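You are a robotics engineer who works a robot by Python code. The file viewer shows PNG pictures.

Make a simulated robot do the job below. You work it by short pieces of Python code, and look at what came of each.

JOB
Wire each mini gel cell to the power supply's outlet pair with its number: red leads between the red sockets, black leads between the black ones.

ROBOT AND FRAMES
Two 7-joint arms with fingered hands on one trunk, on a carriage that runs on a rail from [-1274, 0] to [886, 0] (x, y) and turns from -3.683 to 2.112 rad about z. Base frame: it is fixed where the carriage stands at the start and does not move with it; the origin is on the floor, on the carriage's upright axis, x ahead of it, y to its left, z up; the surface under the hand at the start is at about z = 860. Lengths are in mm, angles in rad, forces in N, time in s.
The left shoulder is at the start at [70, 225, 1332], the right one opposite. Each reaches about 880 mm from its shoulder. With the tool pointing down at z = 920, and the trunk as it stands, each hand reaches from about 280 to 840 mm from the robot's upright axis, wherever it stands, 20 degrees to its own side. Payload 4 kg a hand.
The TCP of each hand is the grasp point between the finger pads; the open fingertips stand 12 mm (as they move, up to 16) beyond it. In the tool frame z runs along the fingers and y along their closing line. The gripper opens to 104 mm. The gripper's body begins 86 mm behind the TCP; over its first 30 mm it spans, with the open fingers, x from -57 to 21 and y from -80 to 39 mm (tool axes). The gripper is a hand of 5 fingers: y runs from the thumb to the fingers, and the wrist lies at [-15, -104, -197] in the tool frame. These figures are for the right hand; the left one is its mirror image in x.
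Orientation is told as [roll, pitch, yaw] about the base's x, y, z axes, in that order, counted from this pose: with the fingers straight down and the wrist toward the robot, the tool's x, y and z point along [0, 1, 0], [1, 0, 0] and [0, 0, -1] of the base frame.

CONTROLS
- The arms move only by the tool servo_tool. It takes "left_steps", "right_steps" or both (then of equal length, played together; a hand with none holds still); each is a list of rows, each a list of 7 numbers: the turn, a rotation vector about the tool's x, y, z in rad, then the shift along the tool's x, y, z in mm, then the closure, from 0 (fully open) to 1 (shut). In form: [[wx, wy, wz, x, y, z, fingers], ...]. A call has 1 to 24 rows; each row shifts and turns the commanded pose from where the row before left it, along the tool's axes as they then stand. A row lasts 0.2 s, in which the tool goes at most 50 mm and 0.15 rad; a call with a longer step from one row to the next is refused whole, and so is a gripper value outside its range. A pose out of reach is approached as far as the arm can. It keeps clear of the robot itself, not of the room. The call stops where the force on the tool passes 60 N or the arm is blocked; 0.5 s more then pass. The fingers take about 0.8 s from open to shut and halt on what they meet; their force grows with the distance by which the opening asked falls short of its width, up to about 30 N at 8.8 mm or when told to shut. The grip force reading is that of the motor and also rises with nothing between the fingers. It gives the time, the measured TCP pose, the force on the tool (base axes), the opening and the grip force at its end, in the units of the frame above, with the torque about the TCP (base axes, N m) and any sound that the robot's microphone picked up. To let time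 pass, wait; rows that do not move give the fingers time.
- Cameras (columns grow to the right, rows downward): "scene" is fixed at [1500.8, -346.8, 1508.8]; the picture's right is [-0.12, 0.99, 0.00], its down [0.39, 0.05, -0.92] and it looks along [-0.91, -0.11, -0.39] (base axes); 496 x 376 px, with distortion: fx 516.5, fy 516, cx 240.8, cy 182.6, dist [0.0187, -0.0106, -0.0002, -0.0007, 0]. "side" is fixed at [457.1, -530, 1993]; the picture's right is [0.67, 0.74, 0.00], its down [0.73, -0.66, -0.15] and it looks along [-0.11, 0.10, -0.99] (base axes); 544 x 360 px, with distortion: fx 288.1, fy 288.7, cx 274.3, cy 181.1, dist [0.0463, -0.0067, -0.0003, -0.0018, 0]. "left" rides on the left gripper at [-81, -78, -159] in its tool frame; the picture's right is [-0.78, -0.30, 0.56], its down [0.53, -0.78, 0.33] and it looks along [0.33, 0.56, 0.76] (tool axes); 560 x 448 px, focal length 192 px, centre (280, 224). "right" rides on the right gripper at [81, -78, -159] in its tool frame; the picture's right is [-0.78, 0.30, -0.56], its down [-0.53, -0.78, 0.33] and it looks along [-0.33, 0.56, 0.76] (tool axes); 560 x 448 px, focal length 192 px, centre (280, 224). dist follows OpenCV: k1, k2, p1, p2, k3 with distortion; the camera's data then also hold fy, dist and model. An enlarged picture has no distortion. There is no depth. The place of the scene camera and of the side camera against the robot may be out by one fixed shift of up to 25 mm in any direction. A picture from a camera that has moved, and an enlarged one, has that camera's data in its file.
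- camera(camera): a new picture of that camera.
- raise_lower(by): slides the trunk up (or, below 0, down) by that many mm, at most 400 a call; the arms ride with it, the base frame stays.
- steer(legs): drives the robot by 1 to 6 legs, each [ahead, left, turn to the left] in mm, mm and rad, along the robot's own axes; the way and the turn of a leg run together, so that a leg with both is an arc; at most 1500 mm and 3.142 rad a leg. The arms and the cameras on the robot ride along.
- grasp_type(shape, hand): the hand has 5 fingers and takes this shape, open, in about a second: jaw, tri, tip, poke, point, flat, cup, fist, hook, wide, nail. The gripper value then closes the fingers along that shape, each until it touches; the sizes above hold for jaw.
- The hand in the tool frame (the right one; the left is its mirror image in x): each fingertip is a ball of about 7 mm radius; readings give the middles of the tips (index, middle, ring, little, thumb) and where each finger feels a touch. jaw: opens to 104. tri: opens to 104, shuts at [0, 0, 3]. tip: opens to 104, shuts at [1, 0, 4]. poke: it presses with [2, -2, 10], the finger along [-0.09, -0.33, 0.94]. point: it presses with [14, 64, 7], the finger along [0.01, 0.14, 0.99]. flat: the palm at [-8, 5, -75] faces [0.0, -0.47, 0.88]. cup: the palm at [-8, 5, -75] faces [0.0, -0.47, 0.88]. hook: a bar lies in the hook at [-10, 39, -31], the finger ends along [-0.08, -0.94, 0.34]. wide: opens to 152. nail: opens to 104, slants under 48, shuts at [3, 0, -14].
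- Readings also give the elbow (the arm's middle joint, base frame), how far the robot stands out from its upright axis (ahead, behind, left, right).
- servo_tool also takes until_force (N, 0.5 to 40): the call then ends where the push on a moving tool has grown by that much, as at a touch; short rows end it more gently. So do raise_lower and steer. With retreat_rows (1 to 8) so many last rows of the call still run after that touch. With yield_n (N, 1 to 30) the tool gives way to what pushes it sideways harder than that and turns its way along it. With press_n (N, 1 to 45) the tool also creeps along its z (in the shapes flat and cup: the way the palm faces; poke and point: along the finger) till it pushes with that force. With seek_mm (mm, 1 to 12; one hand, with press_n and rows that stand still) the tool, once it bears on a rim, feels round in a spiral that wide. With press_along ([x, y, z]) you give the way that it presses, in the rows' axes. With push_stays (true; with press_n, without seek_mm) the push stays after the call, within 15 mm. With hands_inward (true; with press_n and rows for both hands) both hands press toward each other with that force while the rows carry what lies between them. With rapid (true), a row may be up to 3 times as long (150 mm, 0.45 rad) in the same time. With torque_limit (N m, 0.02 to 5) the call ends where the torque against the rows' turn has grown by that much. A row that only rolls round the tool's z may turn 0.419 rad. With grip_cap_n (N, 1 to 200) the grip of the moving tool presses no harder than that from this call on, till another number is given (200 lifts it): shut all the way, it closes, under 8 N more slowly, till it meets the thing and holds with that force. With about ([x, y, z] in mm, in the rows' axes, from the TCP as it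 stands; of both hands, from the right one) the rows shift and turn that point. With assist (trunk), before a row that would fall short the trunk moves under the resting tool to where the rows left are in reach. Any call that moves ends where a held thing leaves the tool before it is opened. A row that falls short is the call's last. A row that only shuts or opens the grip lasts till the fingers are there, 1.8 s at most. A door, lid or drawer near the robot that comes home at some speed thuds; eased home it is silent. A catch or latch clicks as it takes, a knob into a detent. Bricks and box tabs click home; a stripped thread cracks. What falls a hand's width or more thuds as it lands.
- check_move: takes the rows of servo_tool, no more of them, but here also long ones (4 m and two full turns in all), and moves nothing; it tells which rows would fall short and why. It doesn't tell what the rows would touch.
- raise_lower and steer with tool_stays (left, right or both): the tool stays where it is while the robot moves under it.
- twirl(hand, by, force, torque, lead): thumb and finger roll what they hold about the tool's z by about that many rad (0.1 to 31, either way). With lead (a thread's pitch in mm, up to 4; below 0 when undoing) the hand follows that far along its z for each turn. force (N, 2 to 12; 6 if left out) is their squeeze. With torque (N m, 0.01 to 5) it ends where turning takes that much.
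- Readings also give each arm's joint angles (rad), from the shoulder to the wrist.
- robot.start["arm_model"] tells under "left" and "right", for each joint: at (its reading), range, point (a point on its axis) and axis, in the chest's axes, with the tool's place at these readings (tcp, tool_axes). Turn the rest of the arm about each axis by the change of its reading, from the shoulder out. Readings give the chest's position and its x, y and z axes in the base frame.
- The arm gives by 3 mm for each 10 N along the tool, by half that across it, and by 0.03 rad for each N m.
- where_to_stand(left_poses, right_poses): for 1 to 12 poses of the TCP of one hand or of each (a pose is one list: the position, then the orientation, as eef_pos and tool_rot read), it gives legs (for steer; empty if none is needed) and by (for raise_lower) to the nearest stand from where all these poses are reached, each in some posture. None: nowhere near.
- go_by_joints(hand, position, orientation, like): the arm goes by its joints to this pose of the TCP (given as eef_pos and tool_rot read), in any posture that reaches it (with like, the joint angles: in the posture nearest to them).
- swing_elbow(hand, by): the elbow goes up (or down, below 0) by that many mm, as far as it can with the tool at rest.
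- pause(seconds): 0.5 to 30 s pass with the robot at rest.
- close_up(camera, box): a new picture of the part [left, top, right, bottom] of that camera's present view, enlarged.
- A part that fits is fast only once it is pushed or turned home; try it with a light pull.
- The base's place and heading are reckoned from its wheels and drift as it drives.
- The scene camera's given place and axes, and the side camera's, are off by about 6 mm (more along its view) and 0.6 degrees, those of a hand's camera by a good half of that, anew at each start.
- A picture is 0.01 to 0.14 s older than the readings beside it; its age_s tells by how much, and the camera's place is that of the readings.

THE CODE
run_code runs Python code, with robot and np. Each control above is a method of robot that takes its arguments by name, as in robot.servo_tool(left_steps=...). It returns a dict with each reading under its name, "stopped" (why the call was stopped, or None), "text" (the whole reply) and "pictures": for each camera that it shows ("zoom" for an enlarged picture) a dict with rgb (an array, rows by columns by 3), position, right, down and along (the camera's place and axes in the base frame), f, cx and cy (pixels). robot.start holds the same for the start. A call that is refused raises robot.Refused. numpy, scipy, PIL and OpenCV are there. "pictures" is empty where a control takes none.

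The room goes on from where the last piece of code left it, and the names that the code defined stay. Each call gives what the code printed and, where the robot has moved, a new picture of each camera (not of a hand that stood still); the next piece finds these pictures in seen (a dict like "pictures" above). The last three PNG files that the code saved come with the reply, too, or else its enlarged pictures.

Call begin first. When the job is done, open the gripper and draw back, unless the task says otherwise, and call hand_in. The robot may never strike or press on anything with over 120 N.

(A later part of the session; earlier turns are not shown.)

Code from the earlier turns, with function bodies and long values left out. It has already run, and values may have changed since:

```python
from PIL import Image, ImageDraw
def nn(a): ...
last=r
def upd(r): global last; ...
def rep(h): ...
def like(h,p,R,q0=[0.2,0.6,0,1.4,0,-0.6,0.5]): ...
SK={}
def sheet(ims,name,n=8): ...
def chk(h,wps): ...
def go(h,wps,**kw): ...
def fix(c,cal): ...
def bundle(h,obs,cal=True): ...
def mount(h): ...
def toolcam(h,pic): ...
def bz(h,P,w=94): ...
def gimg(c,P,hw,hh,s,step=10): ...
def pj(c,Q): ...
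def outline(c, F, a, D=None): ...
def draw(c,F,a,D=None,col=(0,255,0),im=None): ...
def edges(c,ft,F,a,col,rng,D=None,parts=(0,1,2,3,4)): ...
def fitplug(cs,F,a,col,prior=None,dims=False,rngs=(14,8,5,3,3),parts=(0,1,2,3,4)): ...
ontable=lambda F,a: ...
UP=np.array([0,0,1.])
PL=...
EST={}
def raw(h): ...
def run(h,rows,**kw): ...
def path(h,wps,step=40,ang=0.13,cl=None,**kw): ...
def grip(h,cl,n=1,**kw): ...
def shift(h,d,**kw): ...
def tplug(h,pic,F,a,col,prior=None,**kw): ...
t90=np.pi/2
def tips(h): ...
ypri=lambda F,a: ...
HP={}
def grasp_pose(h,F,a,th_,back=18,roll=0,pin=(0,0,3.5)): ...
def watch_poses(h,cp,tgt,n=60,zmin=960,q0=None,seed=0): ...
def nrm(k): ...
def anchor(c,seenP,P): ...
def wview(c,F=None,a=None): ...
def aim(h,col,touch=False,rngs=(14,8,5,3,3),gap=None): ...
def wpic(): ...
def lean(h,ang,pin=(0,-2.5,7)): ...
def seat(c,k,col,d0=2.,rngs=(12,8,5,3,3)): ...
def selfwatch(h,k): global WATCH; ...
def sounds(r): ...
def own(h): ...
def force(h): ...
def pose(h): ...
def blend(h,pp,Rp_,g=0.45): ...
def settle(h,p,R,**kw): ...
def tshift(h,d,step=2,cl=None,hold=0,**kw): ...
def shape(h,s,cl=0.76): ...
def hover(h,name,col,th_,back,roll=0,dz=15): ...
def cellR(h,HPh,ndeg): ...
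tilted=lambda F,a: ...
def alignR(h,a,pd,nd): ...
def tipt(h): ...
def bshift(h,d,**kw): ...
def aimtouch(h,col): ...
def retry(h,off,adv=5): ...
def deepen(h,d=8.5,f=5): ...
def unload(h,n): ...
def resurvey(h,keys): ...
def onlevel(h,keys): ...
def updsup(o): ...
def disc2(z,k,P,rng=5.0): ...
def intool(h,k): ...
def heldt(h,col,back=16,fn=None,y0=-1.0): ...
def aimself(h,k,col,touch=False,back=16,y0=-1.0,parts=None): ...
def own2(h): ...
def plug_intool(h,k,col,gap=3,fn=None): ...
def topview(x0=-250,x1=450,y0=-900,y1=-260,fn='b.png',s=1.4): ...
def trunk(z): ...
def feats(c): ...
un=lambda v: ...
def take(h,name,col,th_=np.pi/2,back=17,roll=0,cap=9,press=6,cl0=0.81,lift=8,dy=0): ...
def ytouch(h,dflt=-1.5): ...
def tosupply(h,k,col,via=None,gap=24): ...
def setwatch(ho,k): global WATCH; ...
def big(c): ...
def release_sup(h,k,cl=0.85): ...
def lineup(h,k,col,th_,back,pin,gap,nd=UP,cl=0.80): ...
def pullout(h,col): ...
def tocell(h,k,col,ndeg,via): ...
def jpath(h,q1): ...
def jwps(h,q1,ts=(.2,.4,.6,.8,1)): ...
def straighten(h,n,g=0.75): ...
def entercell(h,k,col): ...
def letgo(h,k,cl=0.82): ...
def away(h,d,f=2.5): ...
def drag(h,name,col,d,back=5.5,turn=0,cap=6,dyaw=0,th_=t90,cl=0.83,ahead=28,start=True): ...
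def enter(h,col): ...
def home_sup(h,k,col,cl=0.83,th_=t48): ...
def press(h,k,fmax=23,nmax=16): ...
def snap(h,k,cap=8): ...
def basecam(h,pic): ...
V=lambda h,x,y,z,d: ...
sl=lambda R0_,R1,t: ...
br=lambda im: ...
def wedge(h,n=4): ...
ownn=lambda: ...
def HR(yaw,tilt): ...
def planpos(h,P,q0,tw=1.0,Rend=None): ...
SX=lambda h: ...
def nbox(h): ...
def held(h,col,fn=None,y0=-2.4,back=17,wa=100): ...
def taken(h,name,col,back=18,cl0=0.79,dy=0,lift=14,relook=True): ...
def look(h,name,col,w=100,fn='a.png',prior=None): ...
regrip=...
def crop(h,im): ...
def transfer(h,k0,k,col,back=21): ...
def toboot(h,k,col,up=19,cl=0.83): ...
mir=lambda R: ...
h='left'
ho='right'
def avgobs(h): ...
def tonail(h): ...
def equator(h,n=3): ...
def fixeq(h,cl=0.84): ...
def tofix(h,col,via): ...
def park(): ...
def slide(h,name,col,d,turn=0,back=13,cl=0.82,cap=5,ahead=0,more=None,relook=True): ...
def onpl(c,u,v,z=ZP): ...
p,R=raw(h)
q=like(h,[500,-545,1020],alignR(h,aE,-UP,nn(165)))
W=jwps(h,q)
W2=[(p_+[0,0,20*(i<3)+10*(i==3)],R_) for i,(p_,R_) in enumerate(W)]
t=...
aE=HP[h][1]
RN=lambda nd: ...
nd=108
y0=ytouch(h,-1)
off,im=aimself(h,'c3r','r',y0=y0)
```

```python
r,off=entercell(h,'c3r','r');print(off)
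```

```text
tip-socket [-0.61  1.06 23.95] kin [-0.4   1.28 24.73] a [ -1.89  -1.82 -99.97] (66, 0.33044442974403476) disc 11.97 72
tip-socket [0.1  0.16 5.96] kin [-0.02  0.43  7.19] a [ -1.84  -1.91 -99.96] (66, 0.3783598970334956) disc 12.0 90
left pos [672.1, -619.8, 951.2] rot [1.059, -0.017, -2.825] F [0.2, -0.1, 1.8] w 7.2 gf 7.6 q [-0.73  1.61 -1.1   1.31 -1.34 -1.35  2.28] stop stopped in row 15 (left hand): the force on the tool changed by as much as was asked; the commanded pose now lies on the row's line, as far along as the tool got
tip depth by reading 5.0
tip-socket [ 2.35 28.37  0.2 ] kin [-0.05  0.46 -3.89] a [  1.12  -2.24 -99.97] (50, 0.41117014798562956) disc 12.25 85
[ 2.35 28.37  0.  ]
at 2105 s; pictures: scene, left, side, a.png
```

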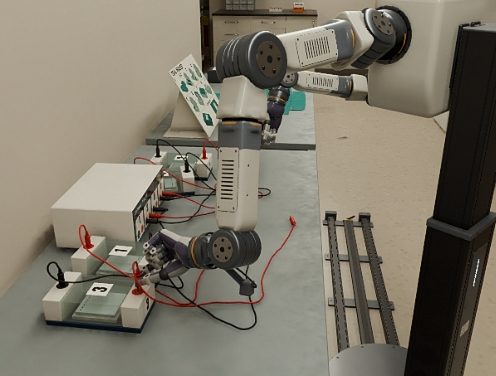

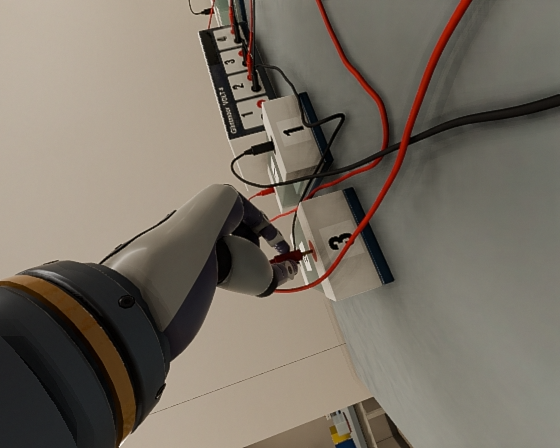

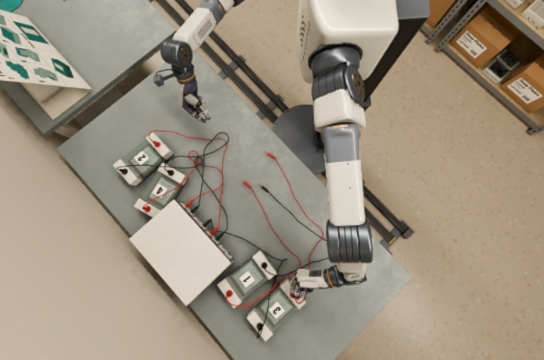

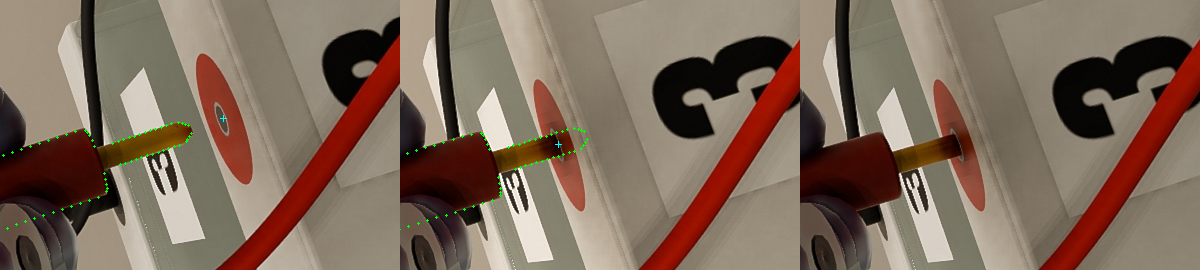

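```python
r=bshift(h,[0,0,-5],step=1,until_force=3.5);rep(h)
ok=toboot(h,'c3r','r');print(ok)
if ok: snap(h,'c3r')
```

```text
left pos [672.8, -620.0, 948.6] rot [1.059, -0.017, -2.826] F [-0.4, -1.0, 1.0] w 7.6 gf 12.4 q [-0.73  1.61 -1.09  1.3  -1.34 -1.35  2.28] stop stopped in row 5 (left hand): the force on the tool changed by as much as was asked; the commanded pose now lies on the row's line, as far along as the tool got
socket in tool [-37.49  -0.41  29.45] kin [-38.47   0.22  29.94] r 12.08 85
plug in tool F [-28.75  -0.32  24.75] a(base) [  -0.64    0.71 -100.  ] (50, 0.8845997246258617) gap 9.9
to boot [3.79 1.16 4.79]
socket in tool [-41.04  -1.48  25.28] kin [-41.65  -1.23  25.45] r 12.0 85
plug in tool F [-32.38  -1.31  20.74] a(base) [ -0.61   1.76 -99.98] (50, 0.7963510053222402) gap 9.8
to boot [0.33 0.28 1.09]
socket in tool [-40.51  -1.57  23.97] kin [-41.43  -1.46  23.75] r 11.98 85
plug in tool F [-31.78  -1.47  19.26] a(base) [  -0.49    0.56 -100.  ] (49, 0.8494558971124644) gap 9.9
to boot [ 0.73  0.04 -0.76]
left pos [672.9, -625.9, 967.4] rot [1.059, -0.017, -2.825] F [-0.2, -0.4, -0.7] w 17.4 gf 0.1 q [-0.74  1.67 -1.12  1.34 -1.31 -1.37  2.3 ] stop None
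True
left pos [672.8, -626.1, 967.7] rot [1.059, -0.017, -2.826] F [-0.08, 0.11, 0.4] w 0.1 gf 3.7 q [-0.74  1.67 -1.12  1.34 -1.31 -1.38  2.3 ] stop None
  tips [-3.0, 5.3, 3.2] [9.4, -4.4, -52.7] [0.0, -7.3, 4.5] touch [[-7.3, 3.5, 7.3], None, None, None, None]
  F [ 0.15 -0.12  2.65] ht 45.7 ([-7.7, 3.8, 7.1], None) []
  F [ 0.6  -0.46  4.14] ht 43.7 ([-7.2, 4.5, 7.6], None) []
  F [ 0.37 -0.12  8.15] ht 42.7 ([-7.2, 4.2, 6.8], [-6.2, -5.0, 6.3]) []
  F [ 1.1  -0.53 10.31] ht 41.2 ([-8.0, 3.9, 6.9], [-5.5, -5.5, 7.4]) []
  F [ 1.32  0.05 11.37] ht 40.5 ([-7.7, 4.7, 6.2], [-5.6, -5.1, 6.6]) []
  F [ 0.32 -0.82  8.6 ] ht 37.5 ([-6.9, 3.8, 6.1], [-5.6, -4.1, 7.2]) ['heard: snap']
  tips [-1.6, 5.9, 5.5] [8.3, -3.0, -58.8] [-0.1, -5.1, 4.6] touch [[-6.9, 3.8, 6.1], None, None, None, [-5.6, -4.1, 7.2]]
SNAP
at 2121 s; pictures: scene, left, side, b.png, a.png
```

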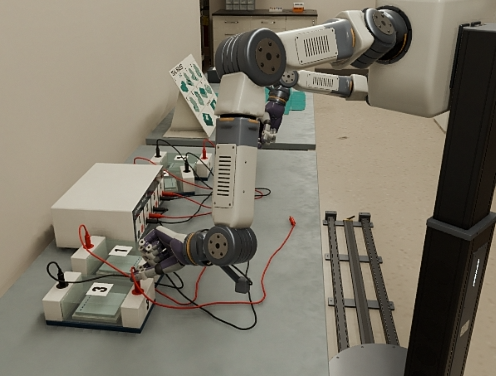

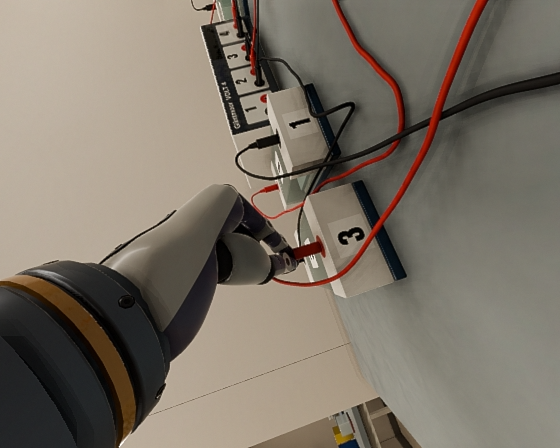

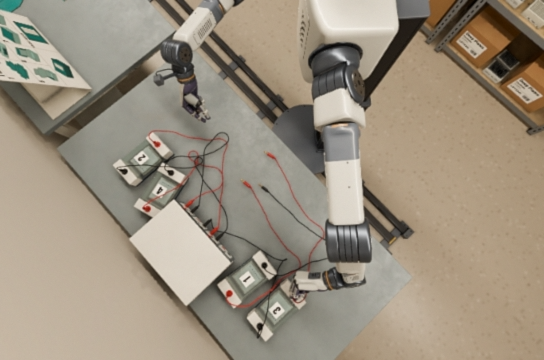

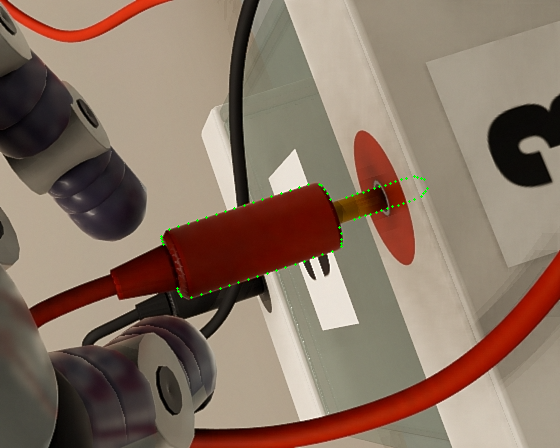

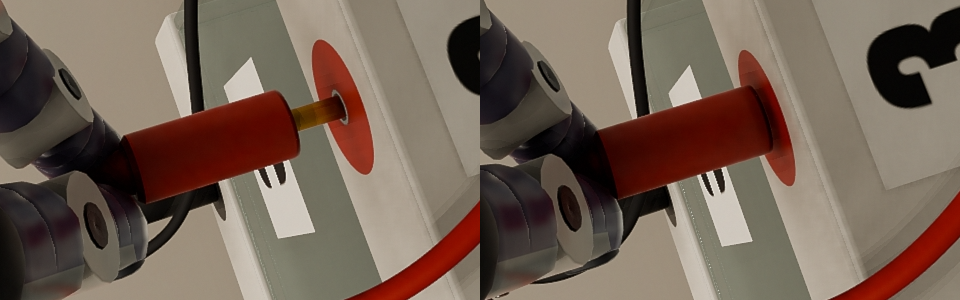

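```python
letgo(h,'c3r');a=own2(h)
n_=np.array(nn(nd));away(h,n_*22+[0,0,3]);b=own2(h);away(h,n_*22+[0,0,8]);rep(h);sheet([a,b,own2(h)],'a.png',3)
z=robot.close_up(camera='scene',box=[90,215,230,321]);Image.fromarray(z['pictures']['zoom']['rgb']).save('b.png')
```

```text
left pos [672.7, -627.8, 958.4] rot [1.061, -0.019, -2.825] F [0.17, -0.67, -0.03] w 19.5 gf 0.0 q [-0.73  1.64 -1.1   1.31 -1.33 -1.35  2.29] stop None
  tips [-0.2, 15.8, 3.3] [9.1, -4.2, -47.5] [0.4, -16.9, 2.4] touch None
left pos [659.8, -584.5, 968.7] rot [1.061, -0.019, -2.823] F [0.3, -0.3, 0.1] w 19.5 gf 0.1 q [-0.77  1.68 -1.17  1.48 -1.27 -1.48  2.2 ] stop None
at 2128 s; pictures: scene, left, side, a.png, b.png
```

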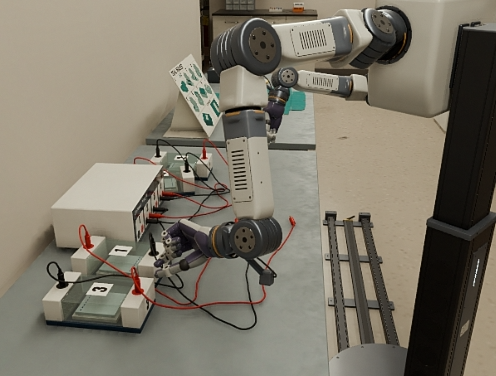

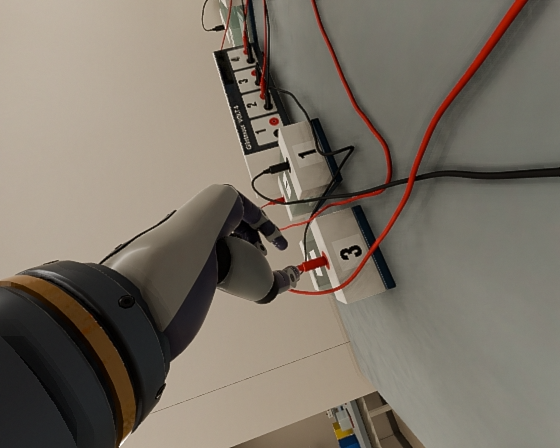

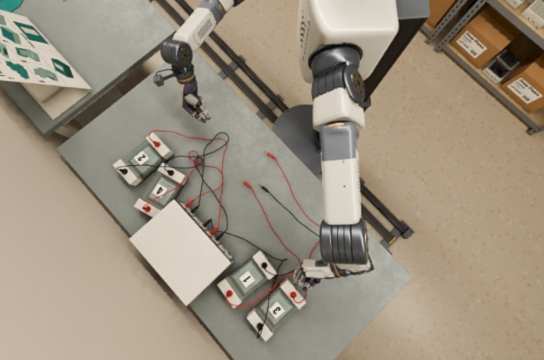

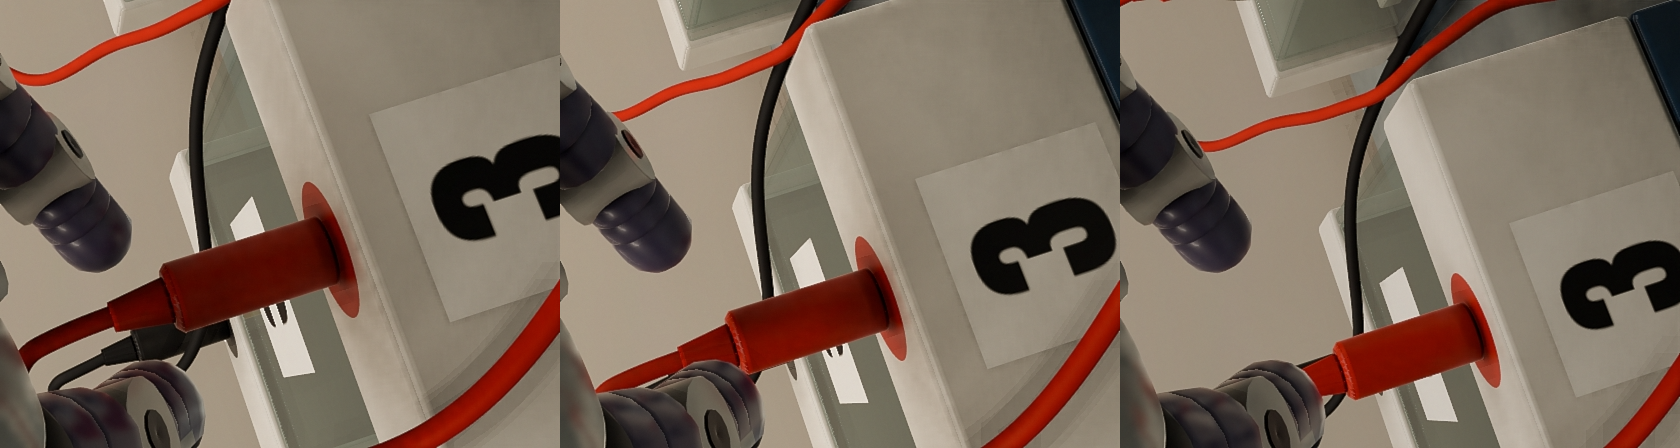

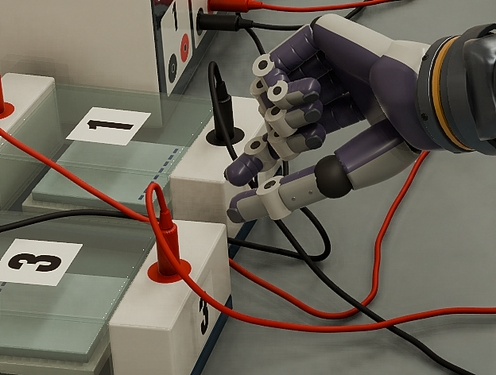

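```python
away(h,[-5,20,40]);
go(h,[(np.array([590,-540,1030.]),RN(130)),(np.array([500,-545,1035.]),RN(150))],step=14);rep(h)
trunk(1412)
pv,Rv=V(h,370,-520,990,205)
q=like(h,pv,Rv);W=jwps(h,q)
t=chk(h,W)['text'];print(t[:100],[p_.round(0) for p_,_ in W])
if t.startswith('every') and min(p_[2] for p_,_ in W)>960:
    go(h,W,step=18,ang=0.1);rep(h)
topview(100,850,-900,-200,'b.png',1.3);
```

```text
left pos [500.5, -544.9, 1036.0] rot [1.055, -0.021, -2.097] F [0.2, 0.2, 0.7] w 19.5 gf 0.0 q [-0.5   1.86 -0.85  2.37 -0.25 -1.63  1.57] stop None
trunk [197.2, 1.1, 1411.0] None
ik [-0.49  0.21  0.46  2.27 -0.1  -1.46  0.87] 0.0 0.25 elbow [ 476. -139. 1110.]
every row is in reach
left fingertips at the last pose, as now bent (base frame): [[377.0, -536.0, 9 [array([ 420., -530.,  997.]), array([ 360., -531.,  990.]), array([ 332., -537.,  996.]), array([ 338., -539., 1000.]), array([ 370., -520.,  990.])]
left pos [370.4, -520.7, 990.0] rot [-0.001, 0.004, -1.129] F [0.4, -0.5, 0.1] w 19.5 gf 0.1 q [-0.82  1.6  -0.13  2.26  0.28 -1.29  2.38] stop None
at 2140 s; pictures: scene, left, side, b.png
```

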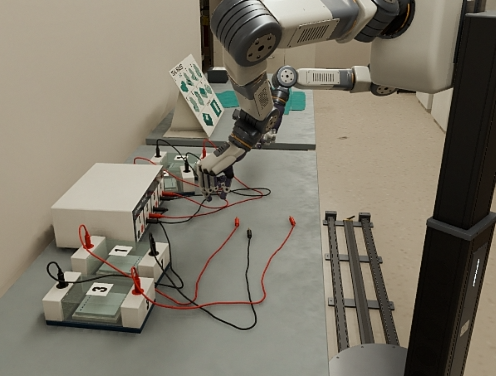

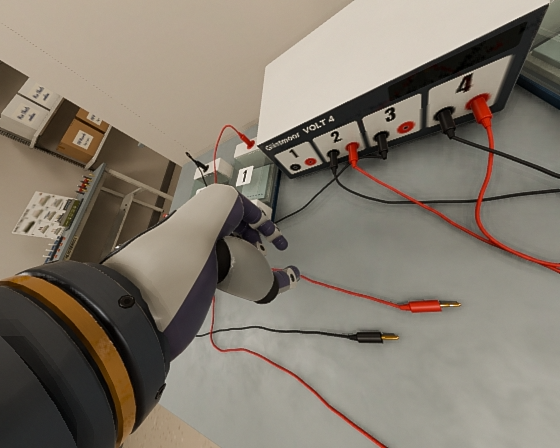

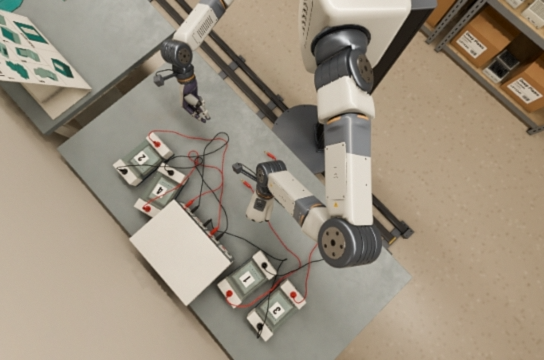

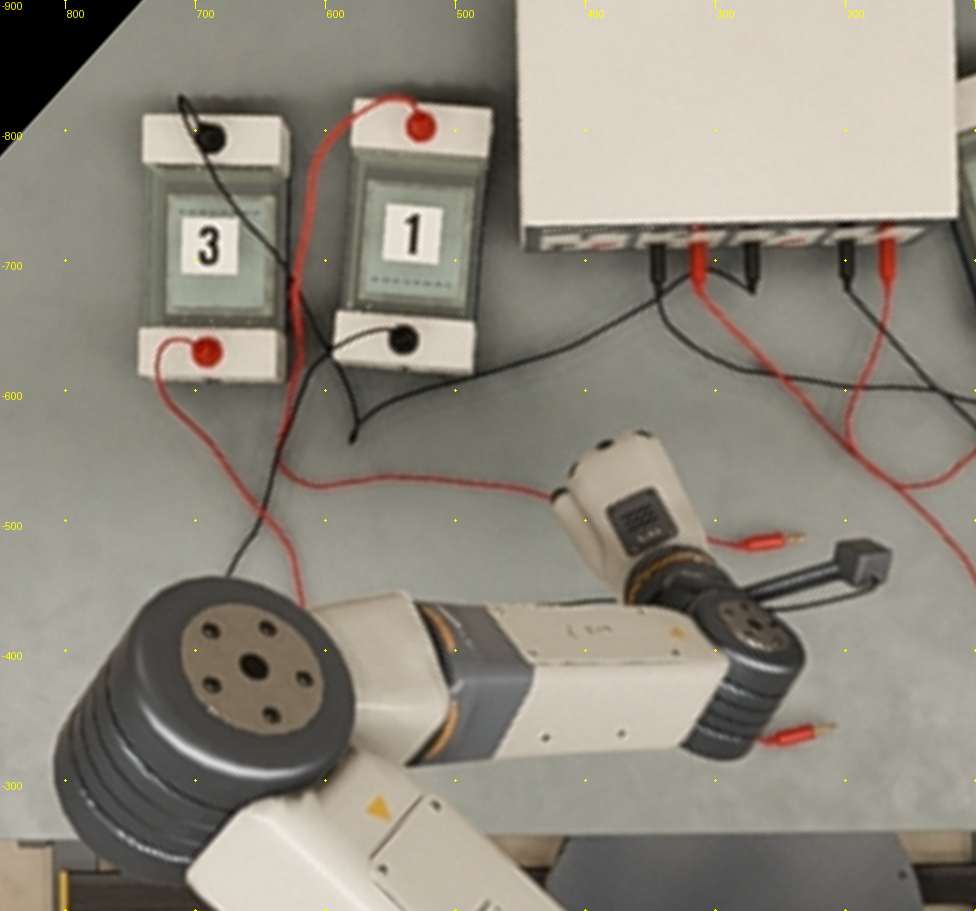

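```python
go(h,[V(h,310,-590,1010,215)],step=20)
r=robot.swing_elbow(hand=h,by=-300);upd(r);EST.clear();rep(h);print(last['left_elbow'])
pg,Rg=grasp_pose(h,*PL['D2'],t90,back=18,pin=(3,0,-14))
t=chk(h,[V(h,270,-450,960,200),(pg+[0,0,50],Rg),(pg,Rg)])['text'];print(t[:300])
```

```text
left pos [311.6, -591.3, 1011.3] rot [-0.004, -0.001, -0.964] F [-1.3, -0.2, 0.2] w 19.5 gf 0.1 q [-0.06  0.1   0.41  2.09 -0.39 -1.64  0.81] stop None
[357.5, -220.4, 1075.5]
every row is in reach
left fingertips at the last pose, as now bent (base frame): [[247.0, -351.0, 847.0], [250.0, -330.0, 898.0], [265.0, -323.0, 907.0], [276.0, -319.0, 913.0], [238.0, -319.0, 848.0]]
at 2143 s; pictures: scene, left, side
```

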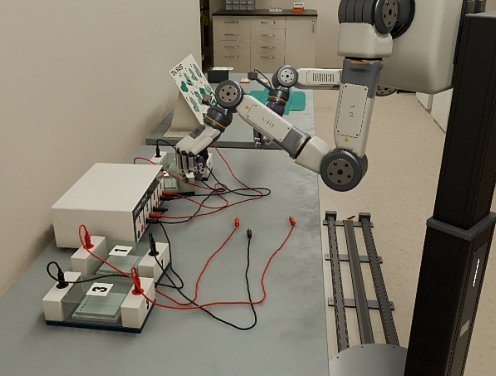

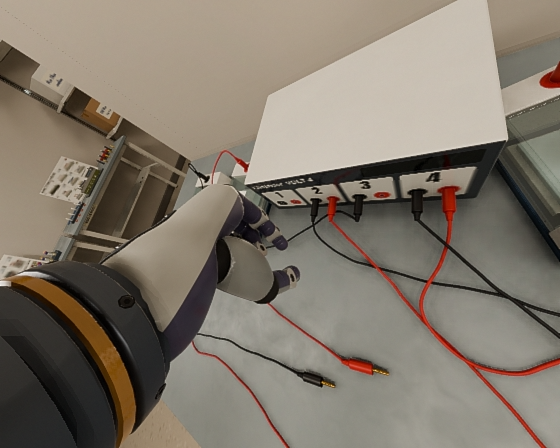

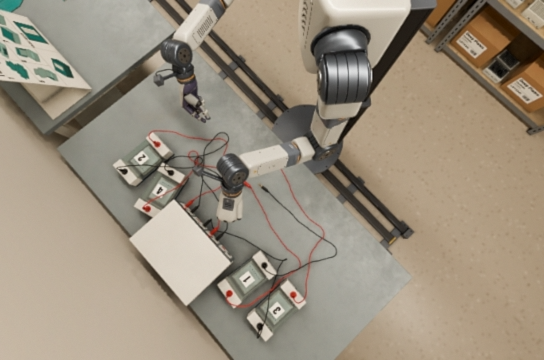

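```python
go(h,[V(h,270,-450,960,200),V(h,250,-370,935,195)],step=20);rep(h)
tonail(h);taken(h,'D2','r')
```

```text
left pos [246.9, -368.3, 934.9] rot [0.002, -0.004, -1.306] F [-0.6, 1.9, 0.1] w 19.5 gf 0.1 q [-0.67  0.24 -0.24  2.31 -0.6  -1.44  1.32] stop None
D2 [ 223.79 -340.06  865.5 ] [-97.33 -22.97   0.02] (74, 0.252071674629244)
STOPPED stopped in row 11 (left hand): the force on the tool changed by as much as was asked; the commanded pose now lies on the row's line, as far along as the tool got
left pos [244.9, -337.0, 853.0] rot [0.002, 0.001, -1.343] F [-1.1, 0.1, 1.1] w 21.6 gf 0.1 q [-0.7   0.21 -0.31  2.06 -0.7  -1.22  1.49] stop stopped in row 11 (left hand): the force on the tool changed by as much as was asked; the commanded pose now lies on the row's line, as far along as the tool got
  tips [-2.1, 17.5, -14.4] [9.1, -4.2, -47.5] [-1.4, -18.2, -15.0] touch [[-6.1, 14.0, -6.4], None, None, None, None]
left pos [243.8, -335.9, 853.2] rot [0.001, 0.001, -1.343] F [-0.16, -0.46, 2.7] w 8.0 gf 4.9 q [-0.7   0.21 -0.31  2.06 -0.71 -1.22  1.49] stop None
  tips [-4.1, 10.0, -13.3] [8.8, -3.7, -55.2] [-1.6, -12.9, -14.7] touch [[-5.0, 7.9, -10.7], None, None, None, [-2.8, -6.5, -14.2]]
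left pos [243.8, -334.5, 866.4] rot [0.001, 0.003, -1.345] F [0.8, -0.3, -0.4] w 7.5 gf 5.0 q [-0.71  0.21 -0.3   2.1  -0.7  -1.24  1.47] stop None
  tips [-4.1, 10.0, -13.3] [8.1, -2.8, -57.1] [-1.6, -12.9, -14.7] touch [[-3.0, 4.6, -14.2], None, None, None, [-3.5, -6.7, -13.6]]
held F [-19.63  -1.77 -11.07] a [-99.87  -4.28   2.64] tip [-37.61  -2.54 -10.6 ] (74, 0.36176018474298777)
at 2160 s; pictures: scene, left, side, a.png, b.png
```

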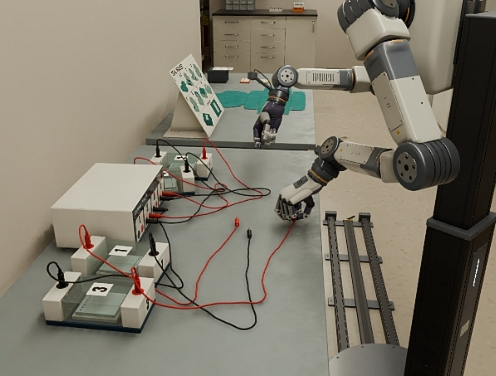

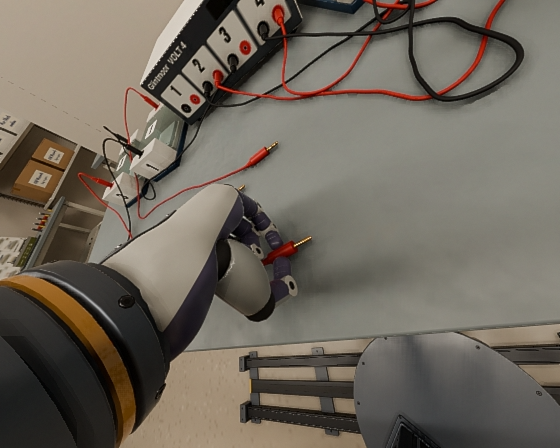

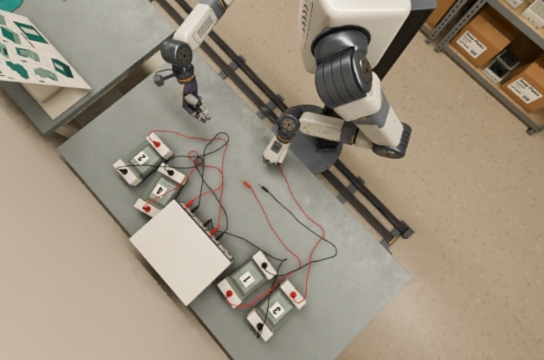

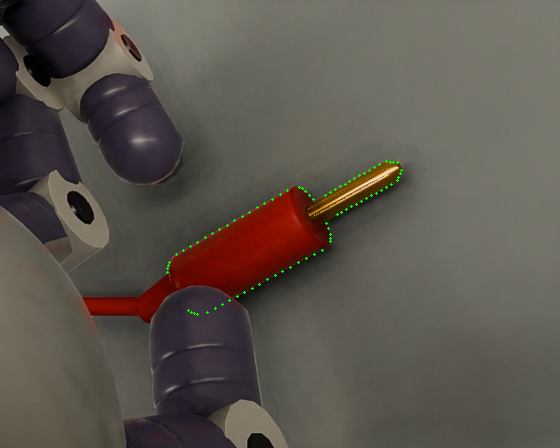

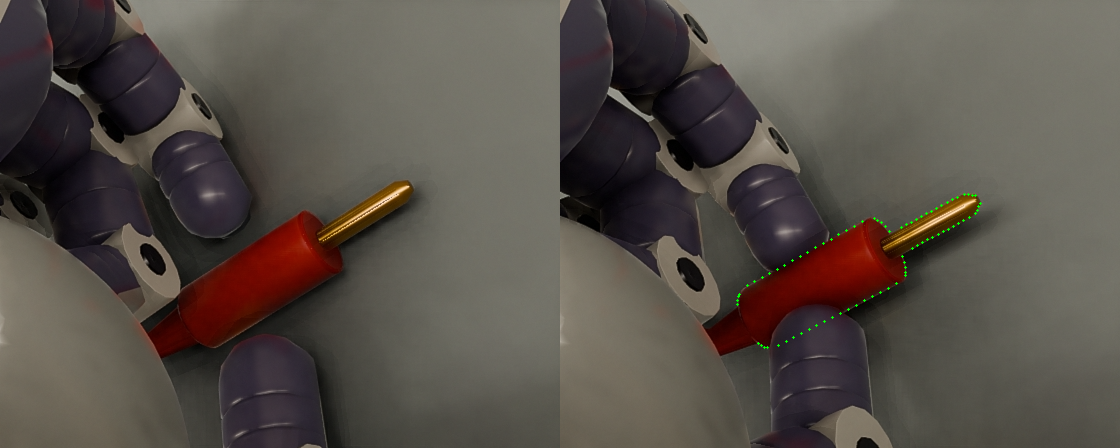

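```python
r=go(h,[V(h,250,-350,930,194),V(h,290,-430,965,204),V(h,355,-520,945,220)],step=10,ang=0.06);rep(h);tips(h)
im=held(h,'r',y0=ytouch(h),back=18);Image.fromarray(im).save('b.png')
```

```text
left pos [356.9, -519.9, 941.6] rot [0.004, 0.004, -0.869] F [-0.7, -0.3, -0.1] w 6.1 gf 5.5 q [-0.44  0.32  0.24  2.11 -0.24 -1.57  1.31] stop None
  tips [-4.0, 9.0, -13.3] [8.1, -2.8, -57.1] [-3.5, -12.6, -15.1] touch [[-3.4, 4.3, -13.4], None, None, None, [-2.6, -7.0, -12.9]]
held F [-19.86  -1.97  -9.9 ] a [-99.89  -4.5    1.67] tip [-37.84  -2.78  -9.6 ] (71, 0.37098902621592905)
at 2166 s; pictures: scene, left, side, b.png
```

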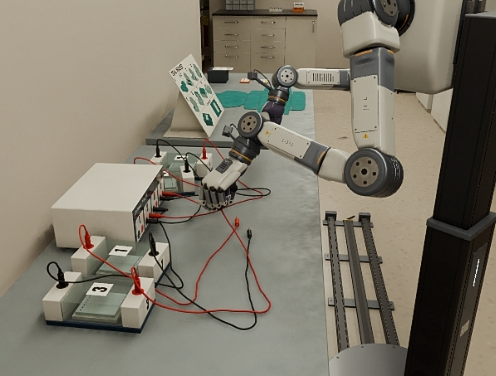

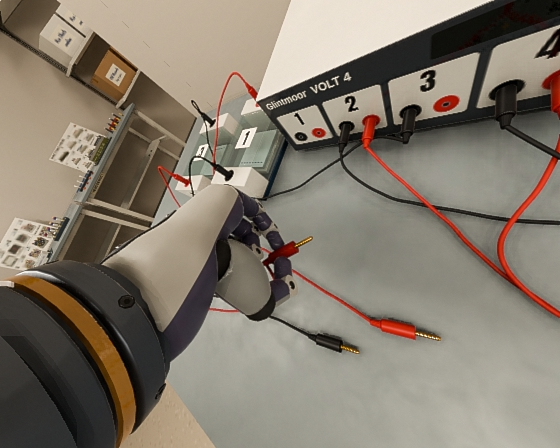

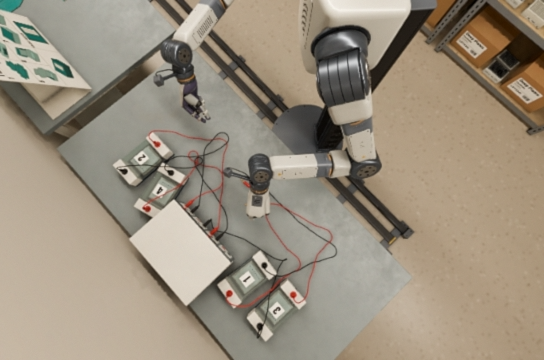

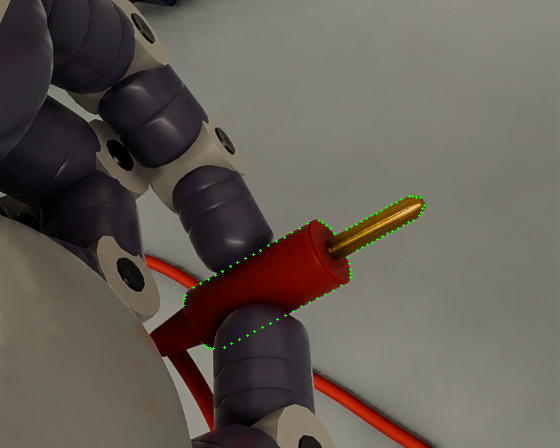

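```python
dep,off=tofix(h,'r',[V(h,368,-570,915,240),V(h,398,-595,905,260)]);print(dep,off)
if dep>4.3:
    deepen(h,4,3.5);Image.fromarray(np.array(Image.open('a.png'))).save('w.png')
```

```text
left pos [416.8, -641.5, 889.2] rot [-0.006, 0.003, 0.027] F [-0.5, 0.0, -0.2] w 6.1 gf 5.2 q [ 0.13  0.31  0.44  1.35 -0.42 -1.73  1.74] stop None
  tips [-4.0, 9.0, -13.3] [8.1, -2.8, -57.1] [-3.5, -12.6, -15.1] touch [[-4.3, 4.1, -13.3], None, None, None, [-3.5, -7.1, -12.4]]
held F [-19.95  -1.99  -9.94] a [-99.9   -3.76   2.35] tip [-37.93  -2.66  -9.52] (73, 0.49616701590707973)
disc off [1.82 0.   0.19] 10.23 90
tip-socket [-1.23 26.61  1.53] kin [ 0.27 26.47 -0.28] a [ -1.39 -99.97  -1.81] (28, 0.49023511608286297)
tip-socket [ 0.81  4.92 -0.28] kin [ 1.13  5.08 -1.64] a [ -1.09 -99.99  -1.33] (21, 0.29764053366363397)
tip-socket [0.63 5.09 0.28] kin [ 0.85  5.25 -1.63] a [ -1.01 -99.99  -1.31] (21, 0.22902124759743828)
left pos [417.5, -674.0, 888.8] rot [-0.009, 0.001, 0.027] F [0.2, 1.2, 0.5] w 6.2 gf 4.4 q [ 0.23  0.35  0.43  1.2  -0.42 -1.68  1.75] stop stopped in row 16 (left hand): the force on the tool changed by as much as was asked; the commanded pose now lies on the row's line, as far along as the tool got
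tip depth by reading 5.3
5.322213298868633 [0.63 5.09 0.28]
left pos [417.4, -677.8, 888.6] rot [-0.007, 0.001, 0.027] F [0.15, 2.71, -0.2] w 6.1 gf 5.0 q [ 0.24  0.36  0.43  1.18 -0.43 -1.68  1.74] stop None
  tips [-4.0, 9.0, -13.3] [8.1, -2.8, -57.1] [-1.6, -13.0, -15.0] touch [[-2.0, 3.8, -11.2], None, None, None, [-3.5, -6.7, -12.1]]
at 2179 s; pictures: scene, right, left, side, a.png, w.png
```

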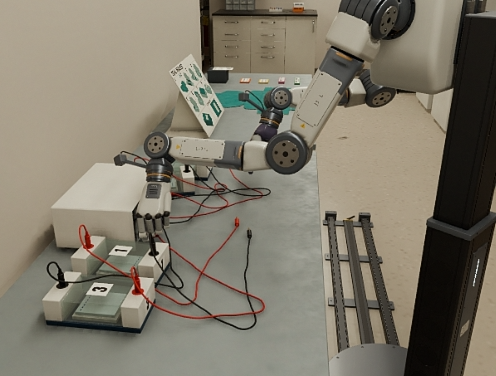

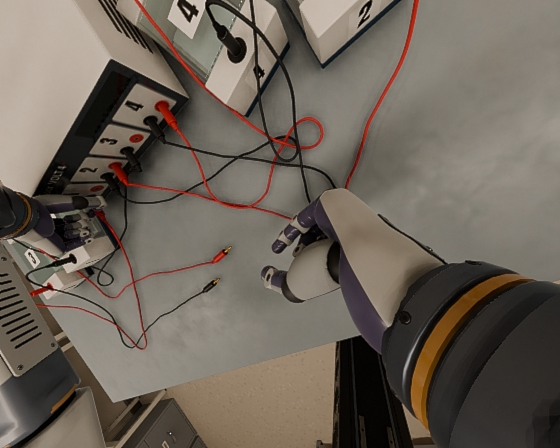

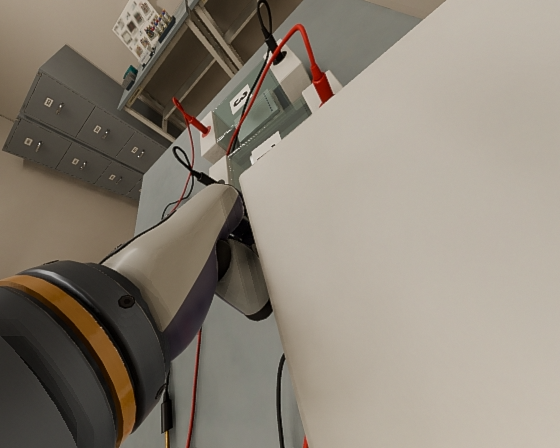

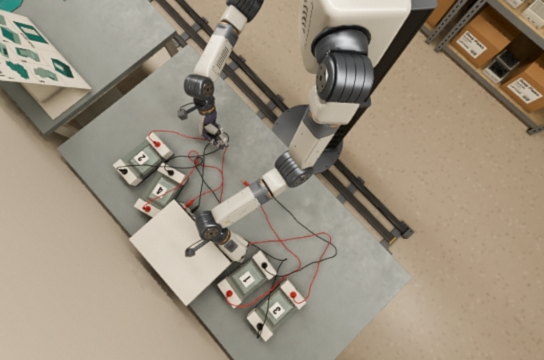

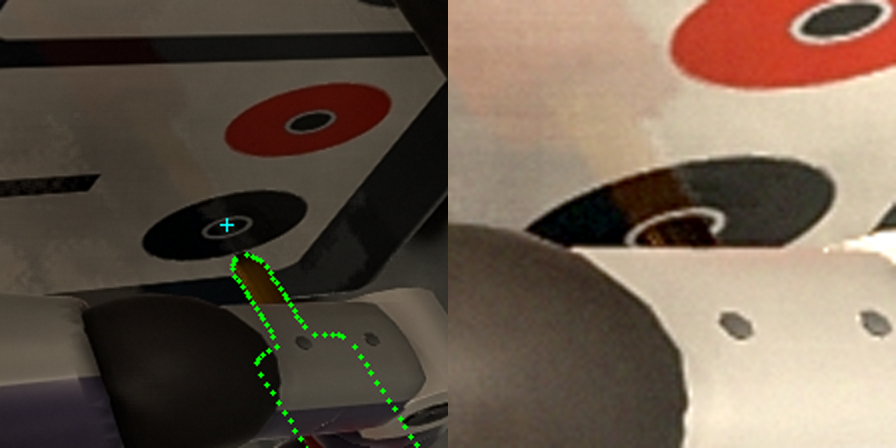

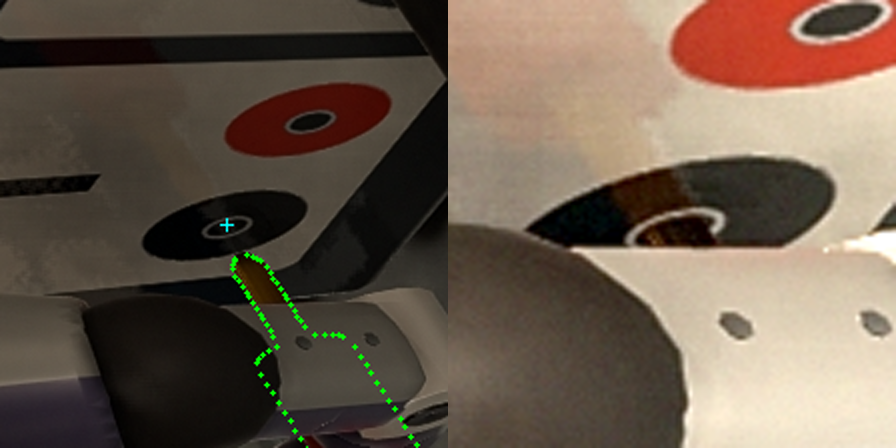

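```python
release_sup(h,'s1k',cl=0.83);park()
regrip(h,'s1k','r',cl=0.82,back=21);print(fixeq(h))
p,R=pose(h);d=SK['s3r']-SK['s1k']
print(chk(h,[(p+[0,35,40],R),(p+d+[0,35,40],R),(p+d+[0,21,0],R),(p+d+[0,-5,0],R)])['text'][:300])
print('cam at s3r',p+d+R@np.array([-81,-78,-159.]),'right tcp',raw(ho)[0])
```

```text
left pos [419.1, -678.5, 888.9] rot [-0.007, 0.001, 0.027] F [-0.16, 0.32, 0.16] w 17.9 gf 0.0 q [ 0.24  0.35  0.43  1.18 -0.43 -1.68  1.74] stop None
socket in tool [-15.89  -1.02  35.31] kin [-15.63  -0.74  35.89] r 10.12 84
plug in tool F [-6.32 -1.04 27.33] a(base) [   0.34 -100.      0.25] (35, 0.2714905220074766) gap 12.5
socket in tool [-26.46  -0.46  24.54] kin [-26.07  -0.88  24.66] r 10.07 84
plug in tool F [-17.08  -0.45  16.86] a(base) [  -0.2 -100.     0.3] (50, 0.6695922677455436) gap 12.1
rest [-0.34  0.61  0.13]
left pos [415.4, -670.3, 901.7] rot [-0.696, -0.001, 0.001] F [0.2, -0.5, 1.1] w 19.7 gf 0.0 q [-0.14  0.23  0.36  1.55 -0.63 -1.24  2.33] stop None
left pos [415.4, -670.3, 901.8] rot [-0.696, -0.001, 0.001] F [-0.04, -0.01, 0.0] w 10.4 gf 7.0 q [-0.14  0.23  0.36  1.55 -0.63 -1.24  2.33] stop None
  tips [-1.6, 11.5, 3.8] [7.2, -3.3, -57.4] [-0.3, -11.2, 1.5] touch [[0.4, 6.2, 4.5], None, None, None, [-0.2, -5.2, 3.9]]
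plug above tips by -1.6 touch level -3.0
plug above tips by -0.9 touch level -2.3
plug above tips by 0.7 touch level -2.0
  tips [-0.7, 8.7, 4.4] [9.1, -1.8, -57.9] [-0.1, -12.8, 3.3] touch [[-2.6, 4.7, 3.6], None, None, None, [-0.2, -6.6, 3.8]]
0.6767333333333334
every row is in reach
left fingertips at the last pose, as now bent (base frame): [[254.0, -682.0, 897.0], [243.0, -634.0, 939.0], [241.0, -617.0, 934.0], [239.0, -605.0, 930.0], [232.0, -680.0, 898.0]]
cam at s3r [ 166.82 -633.1  1074.45] right tcp [   9.  -440.  1010.2]
at 2207 s; pictures: scene, right, left, side, b.png, c.png
```

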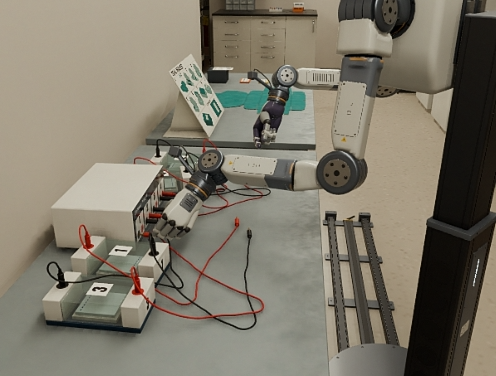

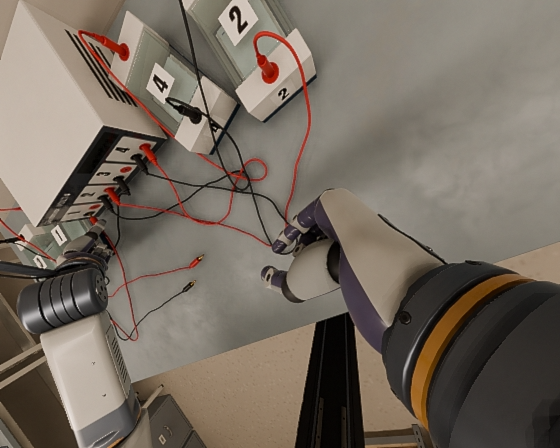

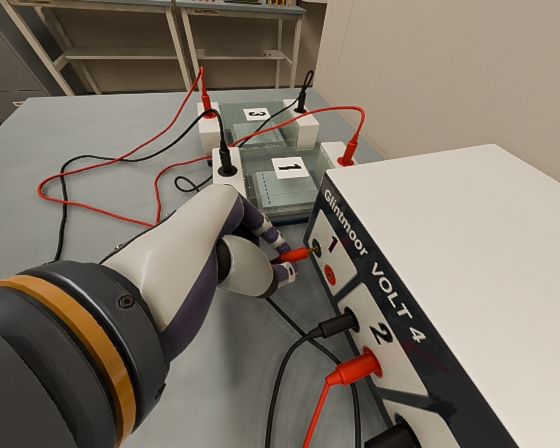

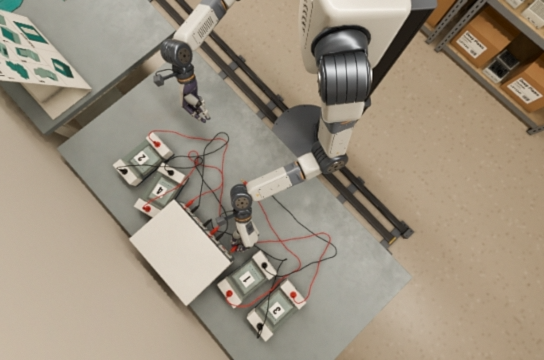

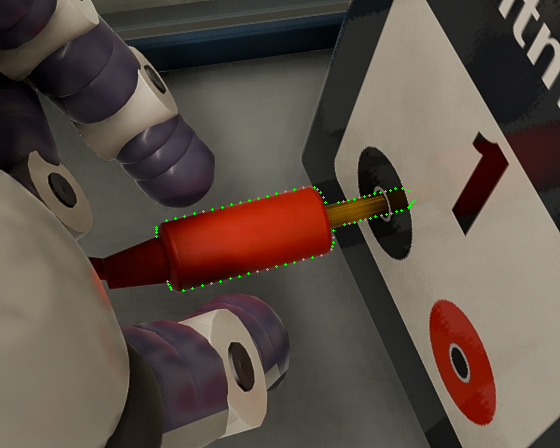

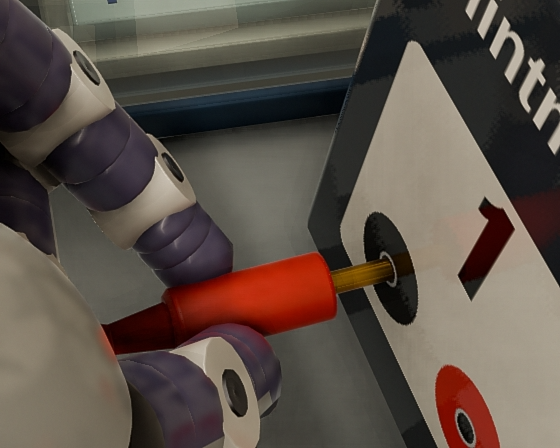

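```python
dep=transfer(h,'s1k','s3r','r')
```

```text
left pos [244.3, -650.9, 898.9] rot [-0.696, 0.0, 0.001] F [-0.5, -0.3, -0.2] w 4.6 gf 4.7 q [ 0.07  0.19 -0.07  1.45 -0.71 -1.55  2.58] stop None
  tips [-1.0, 9.4, 5.2] [8.8, -3.1, -56.4] [-0.3, -13.7, 2.5] touch [[-1.8, 3.7, 4.1], None, None, None, [-0.6, -7.6, 2.4]]
tip-socket [-2.15 15.52 -0.78] kin [-2.07 15.13 -0.67] a [ -0.18 -99.94   3.55] (74, 0.25813133654236137) disc 9.97 90
tip-socket [-0.5   5.73 -0.24] kin [-0.64  5.3  -0.07] a [ -0.53 -99.92   3.9 ] (74, 0.2806467513417892) disc 10.02 90
left pos [245.9, -674.1, 901.5] rot [-0.694, 0.0, 0.0] F [0.9, 1.2, -0.2] w 5.3 gf 8.7 q [ 0.13  0.21 -0.05  1.38 -0.7  -1.52  2.57] stop stopped in row 15 (left hand): the force on the tool changed by as much as was asked; the commanded pose now lies on the row's line, as far along as the tool got
tip depth by reading 7.8
  tips [-1.3, 8.0, 4.4] [9.3, -2.1, -58.6] [-0.1, -13.3, 3.2] touch [[-1.8, 4.5, 3.0], None, None, None, [-1.4, -8.1, 2.2]]
at 2224 s; pictures: scene, left, side, a.png
```

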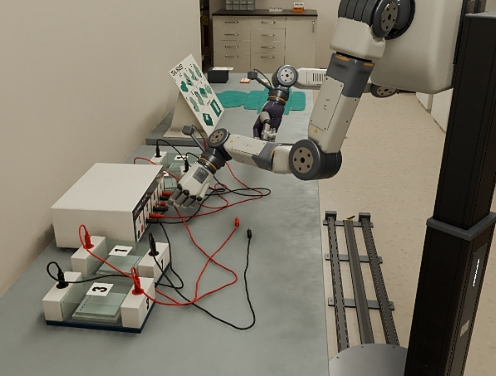

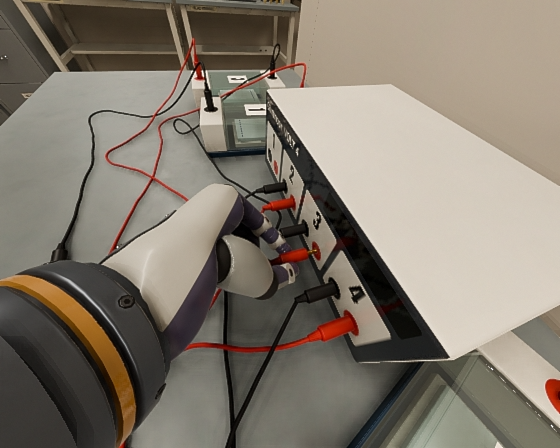

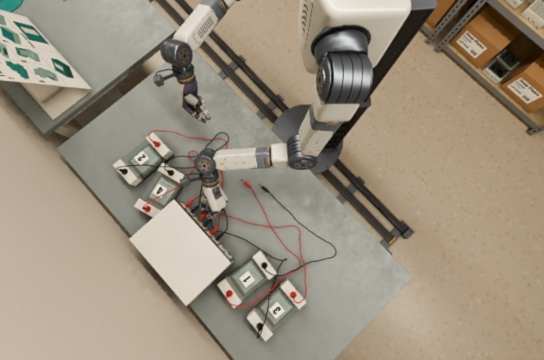

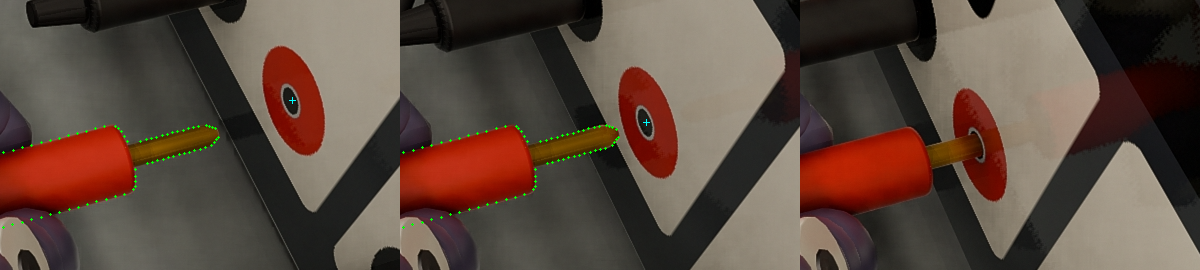

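```python
r=bshift(h,[0,-5,0],step=1,until_force=4.5);rep(h);tips(h);a=own2(h)
ok=toboot(h,'s3r','r',up=15,cl=0.85);print(ok);tips(h);Image.fromarray(a).save('a.png')
```

```text
left pos [246.7, -676.0, 902.4] rot [-0.694, -0.001, 0.001] F [1.7, 3.8, -1.0] w 4.7 gf 10.3 q [ 0.13  0.21 -0.04  1.37 -0.69 -1.52  2.56] stop None
  tips [-1.3, 8.0, 4.4] [9.3, -2.1, -58.6] [-0.1, -12.7, 3.1] touch [[-2.2, 3.4, 3.0], None, None, None, [0.6, -6.8, 1.8]]
socket in tool [-35.15  -1.22  30.04] kin [-34.86  -0.93  30.41] r 10.03 84
plug in tool F [-28.01  -0.79  24.02] a(base) [  -0.95 -100.     -0.16] (50, 0.14390646310496846) gap 9.3
to boot [ 0.58  0.53 -1.71]
socket in tool [-35.94  -2.08  32.35] kin [-35.91  -1.86  32.13] r 10.07 84
plug in tool F [-28.75  -1.64  26.29] a(base) [  -0.76 -100.     -0.22] (50, 0.23079319437497603) gap 9.4
to boot [-0.19 -0.37  0.54]
left pos [246.7, -659.7, 901.5] rot [-0.697, 0.002, 0.0] F [0.1, 0.4, 0.0] w 14.0 gf 0.0 q [ 0.09  0.2  -0.05  1.43 -0.71 -1.54  2.56] stop None
True
  tips [-0.8, 15.3, 3.6] [7.7, -3.1, -47.6] [0.6, -15.6, 3.3] touch None
at 2230 s; pictures: scene, left, side, b.png, a.png
```

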